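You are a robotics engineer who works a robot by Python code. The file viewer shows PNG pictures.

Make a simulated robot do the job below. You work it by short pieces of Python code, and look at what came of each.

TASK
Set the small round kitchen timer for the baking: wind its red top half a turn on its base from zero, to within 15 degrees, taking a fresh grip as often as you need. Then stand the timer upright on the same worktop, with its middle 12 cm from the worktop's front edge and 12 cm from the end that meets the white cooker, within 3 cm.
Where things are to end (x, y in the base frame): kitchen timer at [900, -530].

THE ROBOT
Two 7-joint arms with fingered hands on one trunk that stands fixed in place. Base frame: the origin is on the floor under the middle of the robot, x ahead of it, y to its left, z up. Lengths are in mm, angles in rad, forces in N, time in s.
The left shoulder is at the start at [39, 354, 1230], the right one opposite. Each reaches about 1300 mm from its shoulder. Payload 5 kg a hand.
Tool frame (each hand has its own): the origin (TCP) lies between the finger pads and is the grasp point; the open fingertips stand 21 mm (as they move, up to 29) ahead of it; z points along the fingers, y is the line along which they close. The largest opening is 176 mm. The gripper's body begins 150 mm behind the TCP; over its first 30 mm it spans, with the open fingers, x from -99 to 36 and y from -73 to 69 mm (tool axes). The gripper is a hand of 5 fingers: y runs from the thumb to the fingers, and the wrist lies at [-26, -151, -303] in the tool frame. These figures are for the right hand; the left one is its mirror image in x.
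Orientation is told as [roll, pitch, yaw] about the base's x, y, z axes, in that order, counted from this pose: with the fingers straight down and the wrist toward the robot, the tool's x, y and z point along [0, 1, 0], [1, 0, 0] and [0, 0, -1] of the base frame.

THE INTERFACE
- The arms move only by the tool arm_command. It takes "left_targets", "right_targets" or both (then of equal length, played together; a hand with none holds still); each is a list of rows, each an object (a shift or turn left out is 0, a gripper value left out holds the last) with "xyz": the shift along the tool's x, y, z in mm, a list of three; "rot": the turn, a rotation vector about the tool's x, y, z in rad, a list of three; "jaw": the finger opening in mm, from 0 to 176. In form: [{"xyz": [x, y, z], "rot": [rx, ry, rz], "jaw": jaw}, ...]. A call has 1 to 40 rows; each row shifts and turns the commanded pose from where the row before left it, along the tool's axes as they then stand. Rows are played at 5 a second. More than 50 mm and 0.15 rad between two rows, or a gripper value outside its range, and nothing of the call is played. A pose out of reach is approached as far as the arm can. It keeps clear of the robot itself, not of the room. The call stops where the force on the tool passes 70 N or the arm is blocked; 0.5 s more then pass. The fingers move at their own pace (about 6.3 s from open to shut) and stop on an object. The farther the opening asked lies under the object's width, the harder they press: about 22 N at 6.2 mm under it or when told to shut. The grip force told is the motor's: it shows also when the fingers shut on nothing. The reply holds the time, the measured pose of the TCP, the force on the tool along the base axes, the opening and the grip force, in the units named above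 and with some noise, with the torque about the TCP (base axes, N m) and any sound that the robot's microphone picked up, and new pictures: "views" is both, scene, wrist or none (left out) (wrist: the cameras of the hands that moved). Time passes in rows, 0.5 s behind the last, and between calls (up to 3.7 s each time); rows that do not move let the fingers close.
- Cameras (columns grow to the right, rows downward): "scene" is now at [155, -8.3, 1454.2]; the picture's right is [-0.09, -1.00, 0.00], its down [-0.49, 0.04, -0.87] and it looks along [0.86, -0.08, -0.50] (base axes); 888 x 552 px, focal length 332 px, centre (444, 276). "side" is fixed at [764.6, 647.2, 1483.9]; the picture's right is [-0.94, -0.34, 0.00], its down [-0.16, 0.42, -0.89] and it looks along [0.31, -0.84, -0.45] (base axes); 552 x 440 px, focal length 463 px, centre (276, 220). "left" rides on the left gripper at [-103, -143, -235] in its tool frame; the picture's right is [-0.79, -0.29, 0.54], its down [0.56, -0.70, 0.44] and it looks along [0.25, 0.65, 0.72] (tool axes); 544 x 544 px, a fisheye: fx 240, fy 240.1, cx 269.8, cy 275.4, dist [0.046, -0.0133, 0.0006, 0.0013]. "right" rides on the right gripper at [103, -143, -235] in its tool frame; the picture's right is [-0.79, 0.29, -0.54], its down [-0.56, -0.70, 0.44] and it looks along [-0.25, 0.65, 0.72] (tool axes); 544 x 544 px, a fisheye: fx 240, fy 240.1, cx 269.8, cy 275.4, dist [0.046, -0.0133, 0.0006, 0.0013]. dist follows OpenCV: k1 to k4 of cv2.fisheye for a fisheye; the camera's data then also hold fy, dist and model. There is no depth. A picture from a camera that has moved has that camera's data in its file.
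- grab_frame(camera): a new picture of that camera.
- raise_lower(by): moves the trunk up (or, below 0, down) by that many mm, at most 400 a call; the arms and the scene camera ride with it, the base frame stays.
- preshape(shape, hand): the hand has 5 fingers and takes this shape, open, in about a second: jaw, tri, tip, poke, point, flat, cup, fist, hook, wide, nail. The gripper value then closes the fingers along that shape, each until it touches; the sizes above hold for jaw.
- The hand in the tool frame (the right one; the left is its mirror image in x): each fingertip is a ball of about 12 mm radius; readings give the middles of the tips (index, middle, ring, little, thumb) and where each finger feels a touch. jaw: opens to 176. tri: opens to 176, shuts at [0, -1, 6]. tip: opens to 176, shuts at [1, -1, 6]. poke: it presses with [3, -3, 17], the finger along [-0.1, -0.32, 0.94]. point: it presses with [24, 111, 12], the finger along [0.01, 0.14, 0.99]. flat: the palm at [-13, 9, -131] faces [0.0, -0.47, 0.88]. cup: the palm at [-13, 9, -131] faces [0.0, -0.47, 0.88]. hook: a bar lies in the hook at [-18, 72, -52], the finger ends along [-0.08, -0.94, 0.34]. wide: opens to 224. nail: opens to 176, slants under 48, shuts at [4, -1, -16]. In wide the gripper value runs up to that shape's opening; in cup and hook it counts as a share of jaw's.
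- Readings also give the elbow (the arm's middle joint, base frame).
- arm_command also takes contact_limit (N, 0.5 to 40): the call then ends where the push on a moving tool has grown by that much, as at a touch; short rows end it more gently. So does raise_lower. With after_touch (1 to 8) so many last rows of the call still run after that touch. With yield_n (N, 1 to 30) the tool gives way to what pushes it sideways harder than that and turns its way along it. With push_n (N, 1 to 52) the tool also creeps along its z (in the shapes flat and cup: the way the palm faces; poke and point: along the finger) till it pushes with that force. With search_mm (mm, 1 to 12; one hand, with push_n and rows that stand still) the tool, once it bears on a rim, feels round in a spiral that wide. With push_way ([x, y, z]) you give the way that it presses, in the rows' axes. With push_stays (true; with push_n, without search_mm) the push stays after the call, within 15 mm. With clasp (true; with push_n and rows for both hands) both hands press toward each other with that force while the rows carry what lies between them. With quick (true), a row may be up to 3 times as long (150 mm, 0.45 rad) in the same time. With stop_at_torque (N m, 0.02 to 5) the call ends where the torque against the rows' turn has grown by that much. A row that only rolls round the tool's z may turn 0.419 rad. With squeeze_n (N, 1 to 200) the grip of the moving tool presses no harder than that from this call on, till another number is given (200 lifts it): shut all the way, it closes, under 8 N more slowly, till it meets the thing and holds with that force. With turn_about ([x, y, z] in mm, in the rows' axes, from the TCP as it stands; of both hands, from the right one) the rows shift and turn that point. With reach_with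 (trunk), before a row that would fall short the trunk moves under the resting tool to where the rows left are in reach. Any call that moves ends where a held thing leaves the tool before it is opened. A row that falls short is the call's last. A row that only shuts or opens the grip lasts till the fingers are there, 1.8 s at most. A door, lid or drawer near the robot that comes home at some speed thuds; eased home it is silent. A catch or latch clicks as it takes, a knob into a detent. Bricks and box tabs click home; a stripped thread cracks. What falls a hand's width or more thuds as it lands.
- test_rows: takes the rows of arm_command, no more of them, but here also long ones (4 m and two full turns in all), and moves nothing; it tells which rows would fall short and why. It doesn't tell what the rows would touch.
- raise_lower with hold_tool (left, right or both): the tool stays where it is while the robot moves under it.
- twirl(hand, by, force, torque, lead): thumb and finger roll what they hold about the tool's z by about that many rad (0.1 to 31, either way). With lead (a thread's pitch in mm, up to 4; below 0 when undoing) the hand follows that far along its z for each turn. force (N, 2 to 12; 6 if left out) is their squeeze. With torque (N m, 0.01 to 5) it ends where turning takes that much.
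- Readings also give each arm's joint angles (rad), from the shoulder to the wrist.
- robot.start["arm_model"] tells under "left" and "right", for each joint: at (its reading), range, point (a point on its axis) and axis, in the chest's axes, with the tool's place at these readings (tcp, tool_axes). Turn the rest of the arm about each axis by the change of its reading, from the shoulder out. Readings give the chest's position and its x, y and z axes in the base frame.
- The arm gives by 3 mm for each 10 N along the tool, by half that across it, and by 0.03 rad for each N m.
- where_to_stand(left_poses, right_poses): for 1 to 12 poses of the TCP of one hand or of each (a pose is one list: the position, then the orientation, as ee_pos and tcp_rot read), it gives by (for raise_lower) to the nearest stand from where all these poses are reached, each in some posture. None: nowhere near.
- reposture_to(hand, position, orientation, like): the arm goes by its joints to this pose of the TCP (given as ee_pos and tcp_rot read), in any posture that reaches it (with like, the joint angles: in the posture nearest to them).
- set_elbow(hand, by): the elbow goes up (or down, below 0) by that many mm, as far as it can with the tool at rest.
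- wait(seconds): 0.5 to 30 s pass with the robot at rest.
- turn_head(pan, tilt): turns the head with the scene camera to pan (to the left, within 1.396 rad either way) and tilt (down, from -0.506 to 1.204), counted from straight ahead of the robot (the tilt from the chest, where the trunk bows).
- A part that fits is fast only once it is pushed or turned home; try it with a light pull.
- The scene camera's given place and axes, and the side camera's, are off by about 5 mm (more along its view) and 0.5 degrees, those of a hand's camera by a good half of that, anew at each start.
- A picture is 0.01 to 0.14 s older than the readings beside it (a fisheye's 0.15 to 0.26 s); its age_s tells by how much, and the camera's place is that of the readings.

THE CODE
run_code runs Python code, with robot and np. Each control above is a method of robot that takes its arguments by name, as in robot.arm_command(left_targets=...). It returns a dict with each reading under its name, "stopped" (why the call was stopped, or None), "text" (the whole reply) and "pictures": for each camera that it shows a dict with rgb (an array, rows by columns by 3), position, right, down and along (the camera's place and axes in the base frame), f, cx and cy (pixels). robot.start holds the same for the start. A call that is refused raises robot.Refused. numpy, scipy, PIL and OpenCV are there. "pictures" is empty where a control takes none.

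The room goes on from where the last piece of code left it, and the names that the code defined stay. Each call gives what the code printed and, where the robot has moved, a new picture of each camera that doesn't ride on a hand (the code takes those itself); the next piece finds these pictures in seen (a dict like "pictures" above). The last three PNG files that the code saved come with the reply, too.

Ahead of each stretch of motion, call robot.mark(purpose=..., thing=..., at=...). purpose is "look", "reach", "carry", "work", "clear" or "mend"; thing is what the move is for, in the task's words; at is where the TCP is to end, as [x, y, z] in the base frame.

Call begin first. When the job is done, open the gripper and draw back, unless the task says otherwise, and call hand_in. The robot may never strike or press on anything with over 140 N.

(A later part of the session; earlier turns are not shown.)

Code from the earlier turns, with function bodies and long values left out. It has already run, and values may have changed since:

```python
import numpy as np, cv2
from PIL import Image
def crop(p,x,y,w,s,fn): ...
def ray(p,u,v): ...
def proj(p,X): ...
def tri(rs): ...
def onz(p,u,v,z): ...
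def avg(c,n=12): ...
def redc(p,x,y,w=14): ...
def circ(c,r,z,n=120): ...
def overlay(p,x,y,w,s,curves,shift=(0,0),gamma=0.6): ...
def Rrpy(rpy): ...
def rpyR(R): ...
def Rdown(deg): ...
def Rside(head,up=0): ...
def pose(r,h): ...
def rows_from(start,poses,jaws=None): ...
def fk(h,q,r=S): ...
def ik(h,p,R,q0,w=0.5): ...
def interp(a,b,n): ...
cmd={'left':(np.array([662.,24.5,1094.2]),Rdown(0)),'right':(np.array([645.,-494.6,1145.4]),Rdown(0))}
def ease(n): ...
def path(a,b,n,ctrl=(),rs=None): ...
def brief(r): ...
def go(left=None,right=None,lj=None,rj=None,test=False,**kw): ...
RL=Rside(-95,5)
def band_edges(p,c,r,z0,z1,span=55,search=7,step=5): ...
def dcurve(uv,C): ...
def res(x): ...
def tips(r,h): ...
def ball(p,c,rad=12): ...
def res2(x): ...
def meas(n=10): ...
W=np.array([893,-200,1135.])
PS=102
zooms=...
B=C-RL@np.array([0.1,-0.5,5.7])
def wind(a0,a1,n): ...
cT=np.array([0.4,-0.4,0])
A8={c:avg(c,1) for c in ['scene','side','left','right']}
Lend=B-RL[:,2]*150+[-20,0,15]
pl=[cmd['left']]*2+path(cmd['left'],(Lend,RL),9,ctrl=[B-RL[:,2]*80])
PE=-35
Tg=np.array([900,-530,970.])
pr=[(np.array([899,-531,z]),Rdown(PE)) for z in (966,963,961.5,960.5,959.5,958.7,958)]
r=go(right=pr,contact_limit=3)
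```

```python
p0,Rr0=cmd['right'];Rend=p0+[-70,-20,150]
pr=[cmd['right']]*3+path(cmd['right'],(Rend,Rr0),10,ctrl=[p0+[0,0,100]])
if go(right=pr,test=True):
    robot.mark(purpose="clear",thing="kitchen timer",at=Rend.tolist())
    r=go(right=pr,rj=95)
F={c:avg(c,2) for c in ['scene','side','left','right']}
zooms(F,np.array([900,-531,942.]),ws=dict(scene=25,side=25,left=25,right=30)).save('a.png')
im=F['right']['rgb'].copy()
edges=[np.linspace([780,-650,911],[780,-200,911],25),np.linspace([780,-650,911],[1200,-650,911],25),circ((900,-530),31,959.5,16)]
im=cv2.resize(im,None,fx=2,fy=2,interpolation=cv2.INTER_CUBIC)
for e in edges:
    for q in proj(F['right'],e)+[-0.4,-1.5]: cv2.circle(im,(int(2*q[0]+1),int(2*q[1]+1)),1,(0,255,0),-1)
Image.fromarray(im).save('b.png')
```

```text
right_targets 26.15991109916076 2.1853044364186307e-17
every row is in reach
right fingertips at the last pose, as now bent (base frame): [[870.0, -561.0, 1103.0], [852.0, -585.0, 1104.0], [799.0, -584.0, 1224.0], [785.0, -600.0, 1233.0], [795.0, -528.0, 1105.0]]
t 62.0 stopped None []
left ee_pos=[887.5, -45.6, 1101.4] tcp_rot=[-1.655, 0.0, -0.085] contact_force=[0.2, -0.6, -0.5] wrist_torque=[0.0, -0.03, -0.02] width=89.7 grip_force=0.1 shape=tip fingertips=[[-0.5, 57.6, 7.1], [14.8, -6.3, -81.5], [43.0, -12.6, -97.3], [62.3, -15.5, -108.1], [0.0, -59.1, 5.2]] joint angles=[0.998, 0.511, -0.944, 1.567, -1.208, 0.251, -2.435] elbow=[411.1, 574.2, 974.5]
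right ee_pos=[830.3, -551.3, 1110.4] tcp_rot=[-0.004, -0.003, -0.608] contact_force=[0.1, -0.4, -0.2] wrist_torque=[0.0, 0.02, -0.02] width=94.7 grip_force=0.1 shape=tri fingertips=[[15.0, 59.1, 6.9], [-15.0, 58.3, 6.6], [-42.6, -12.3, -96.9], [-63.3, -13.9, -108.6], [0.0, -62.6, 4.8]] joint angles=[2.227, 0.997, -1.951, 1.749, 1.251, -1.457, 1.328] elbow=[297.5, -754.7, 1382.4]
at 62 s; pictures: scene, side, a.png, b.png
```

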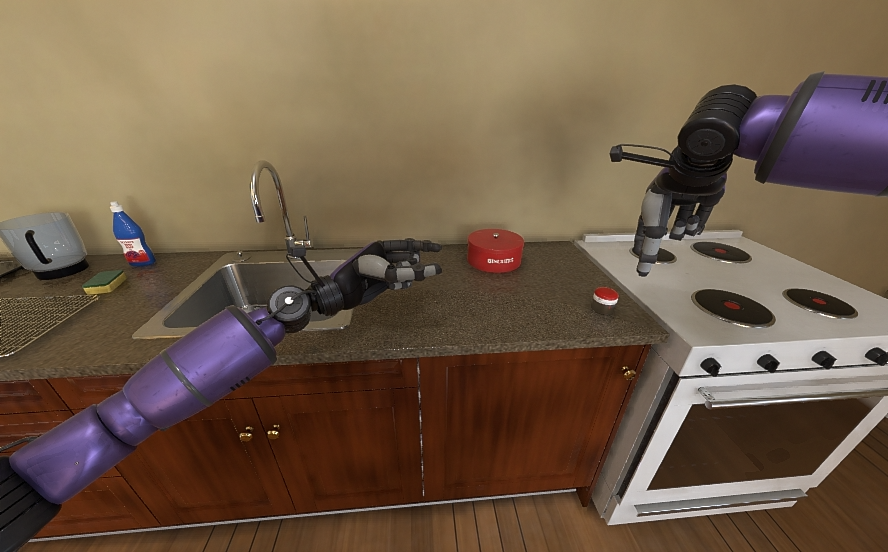

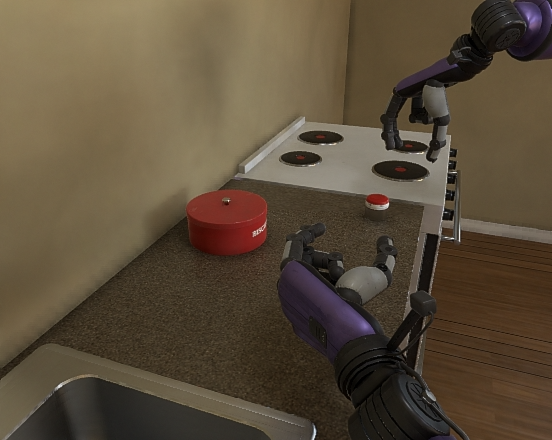

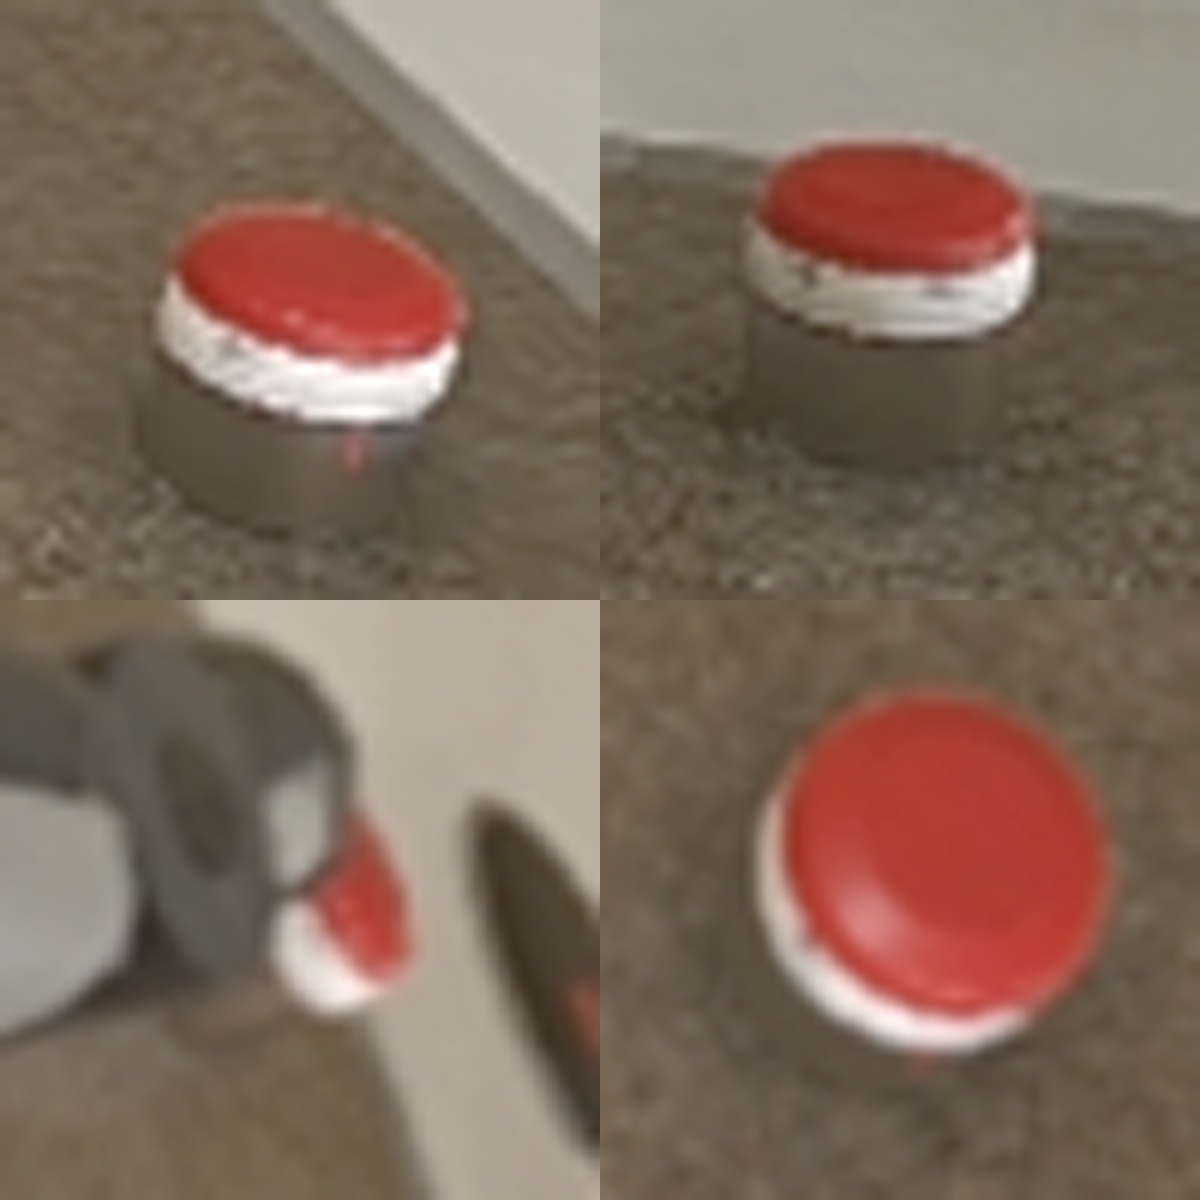

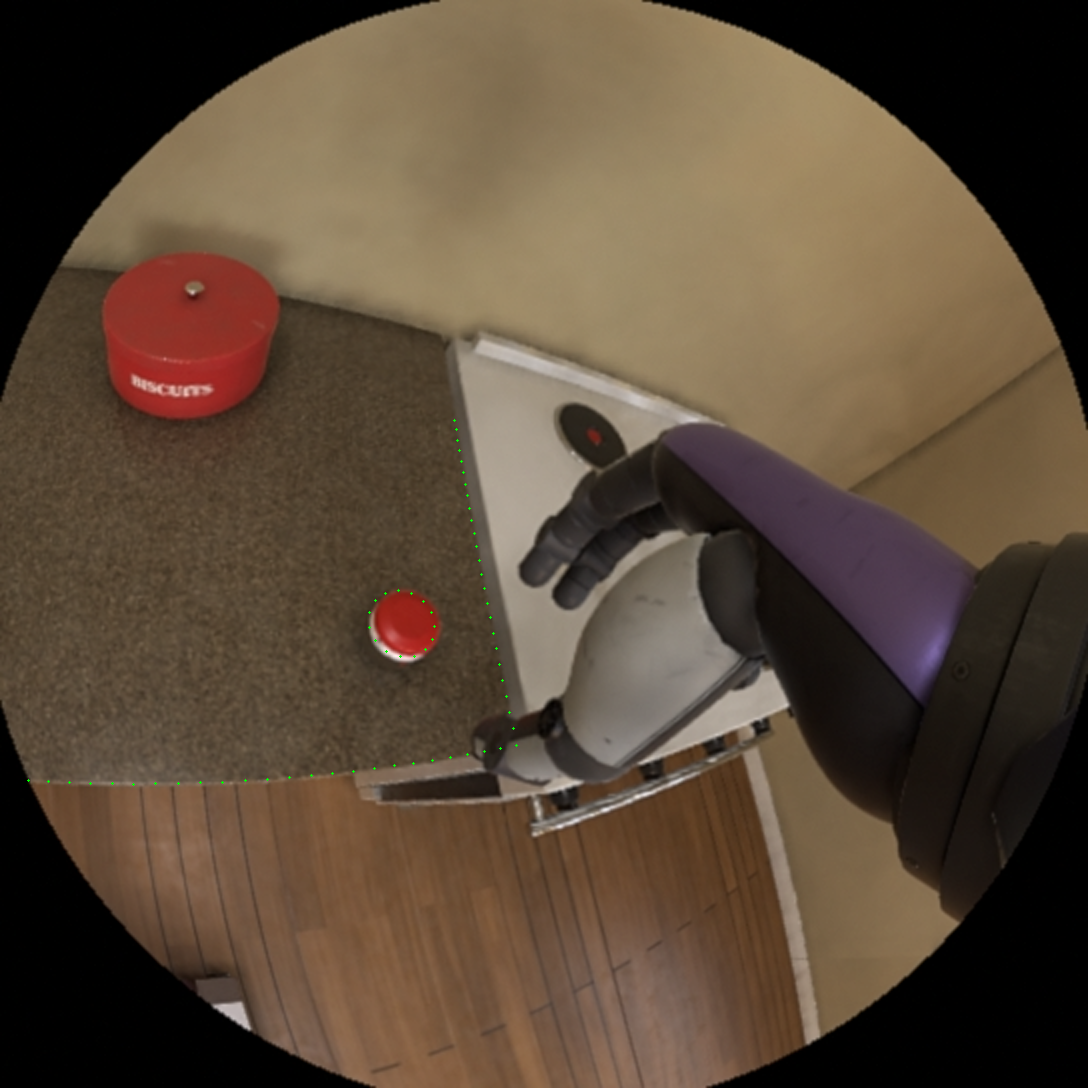

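Request:
hand_in()

```text
Handed in.
```

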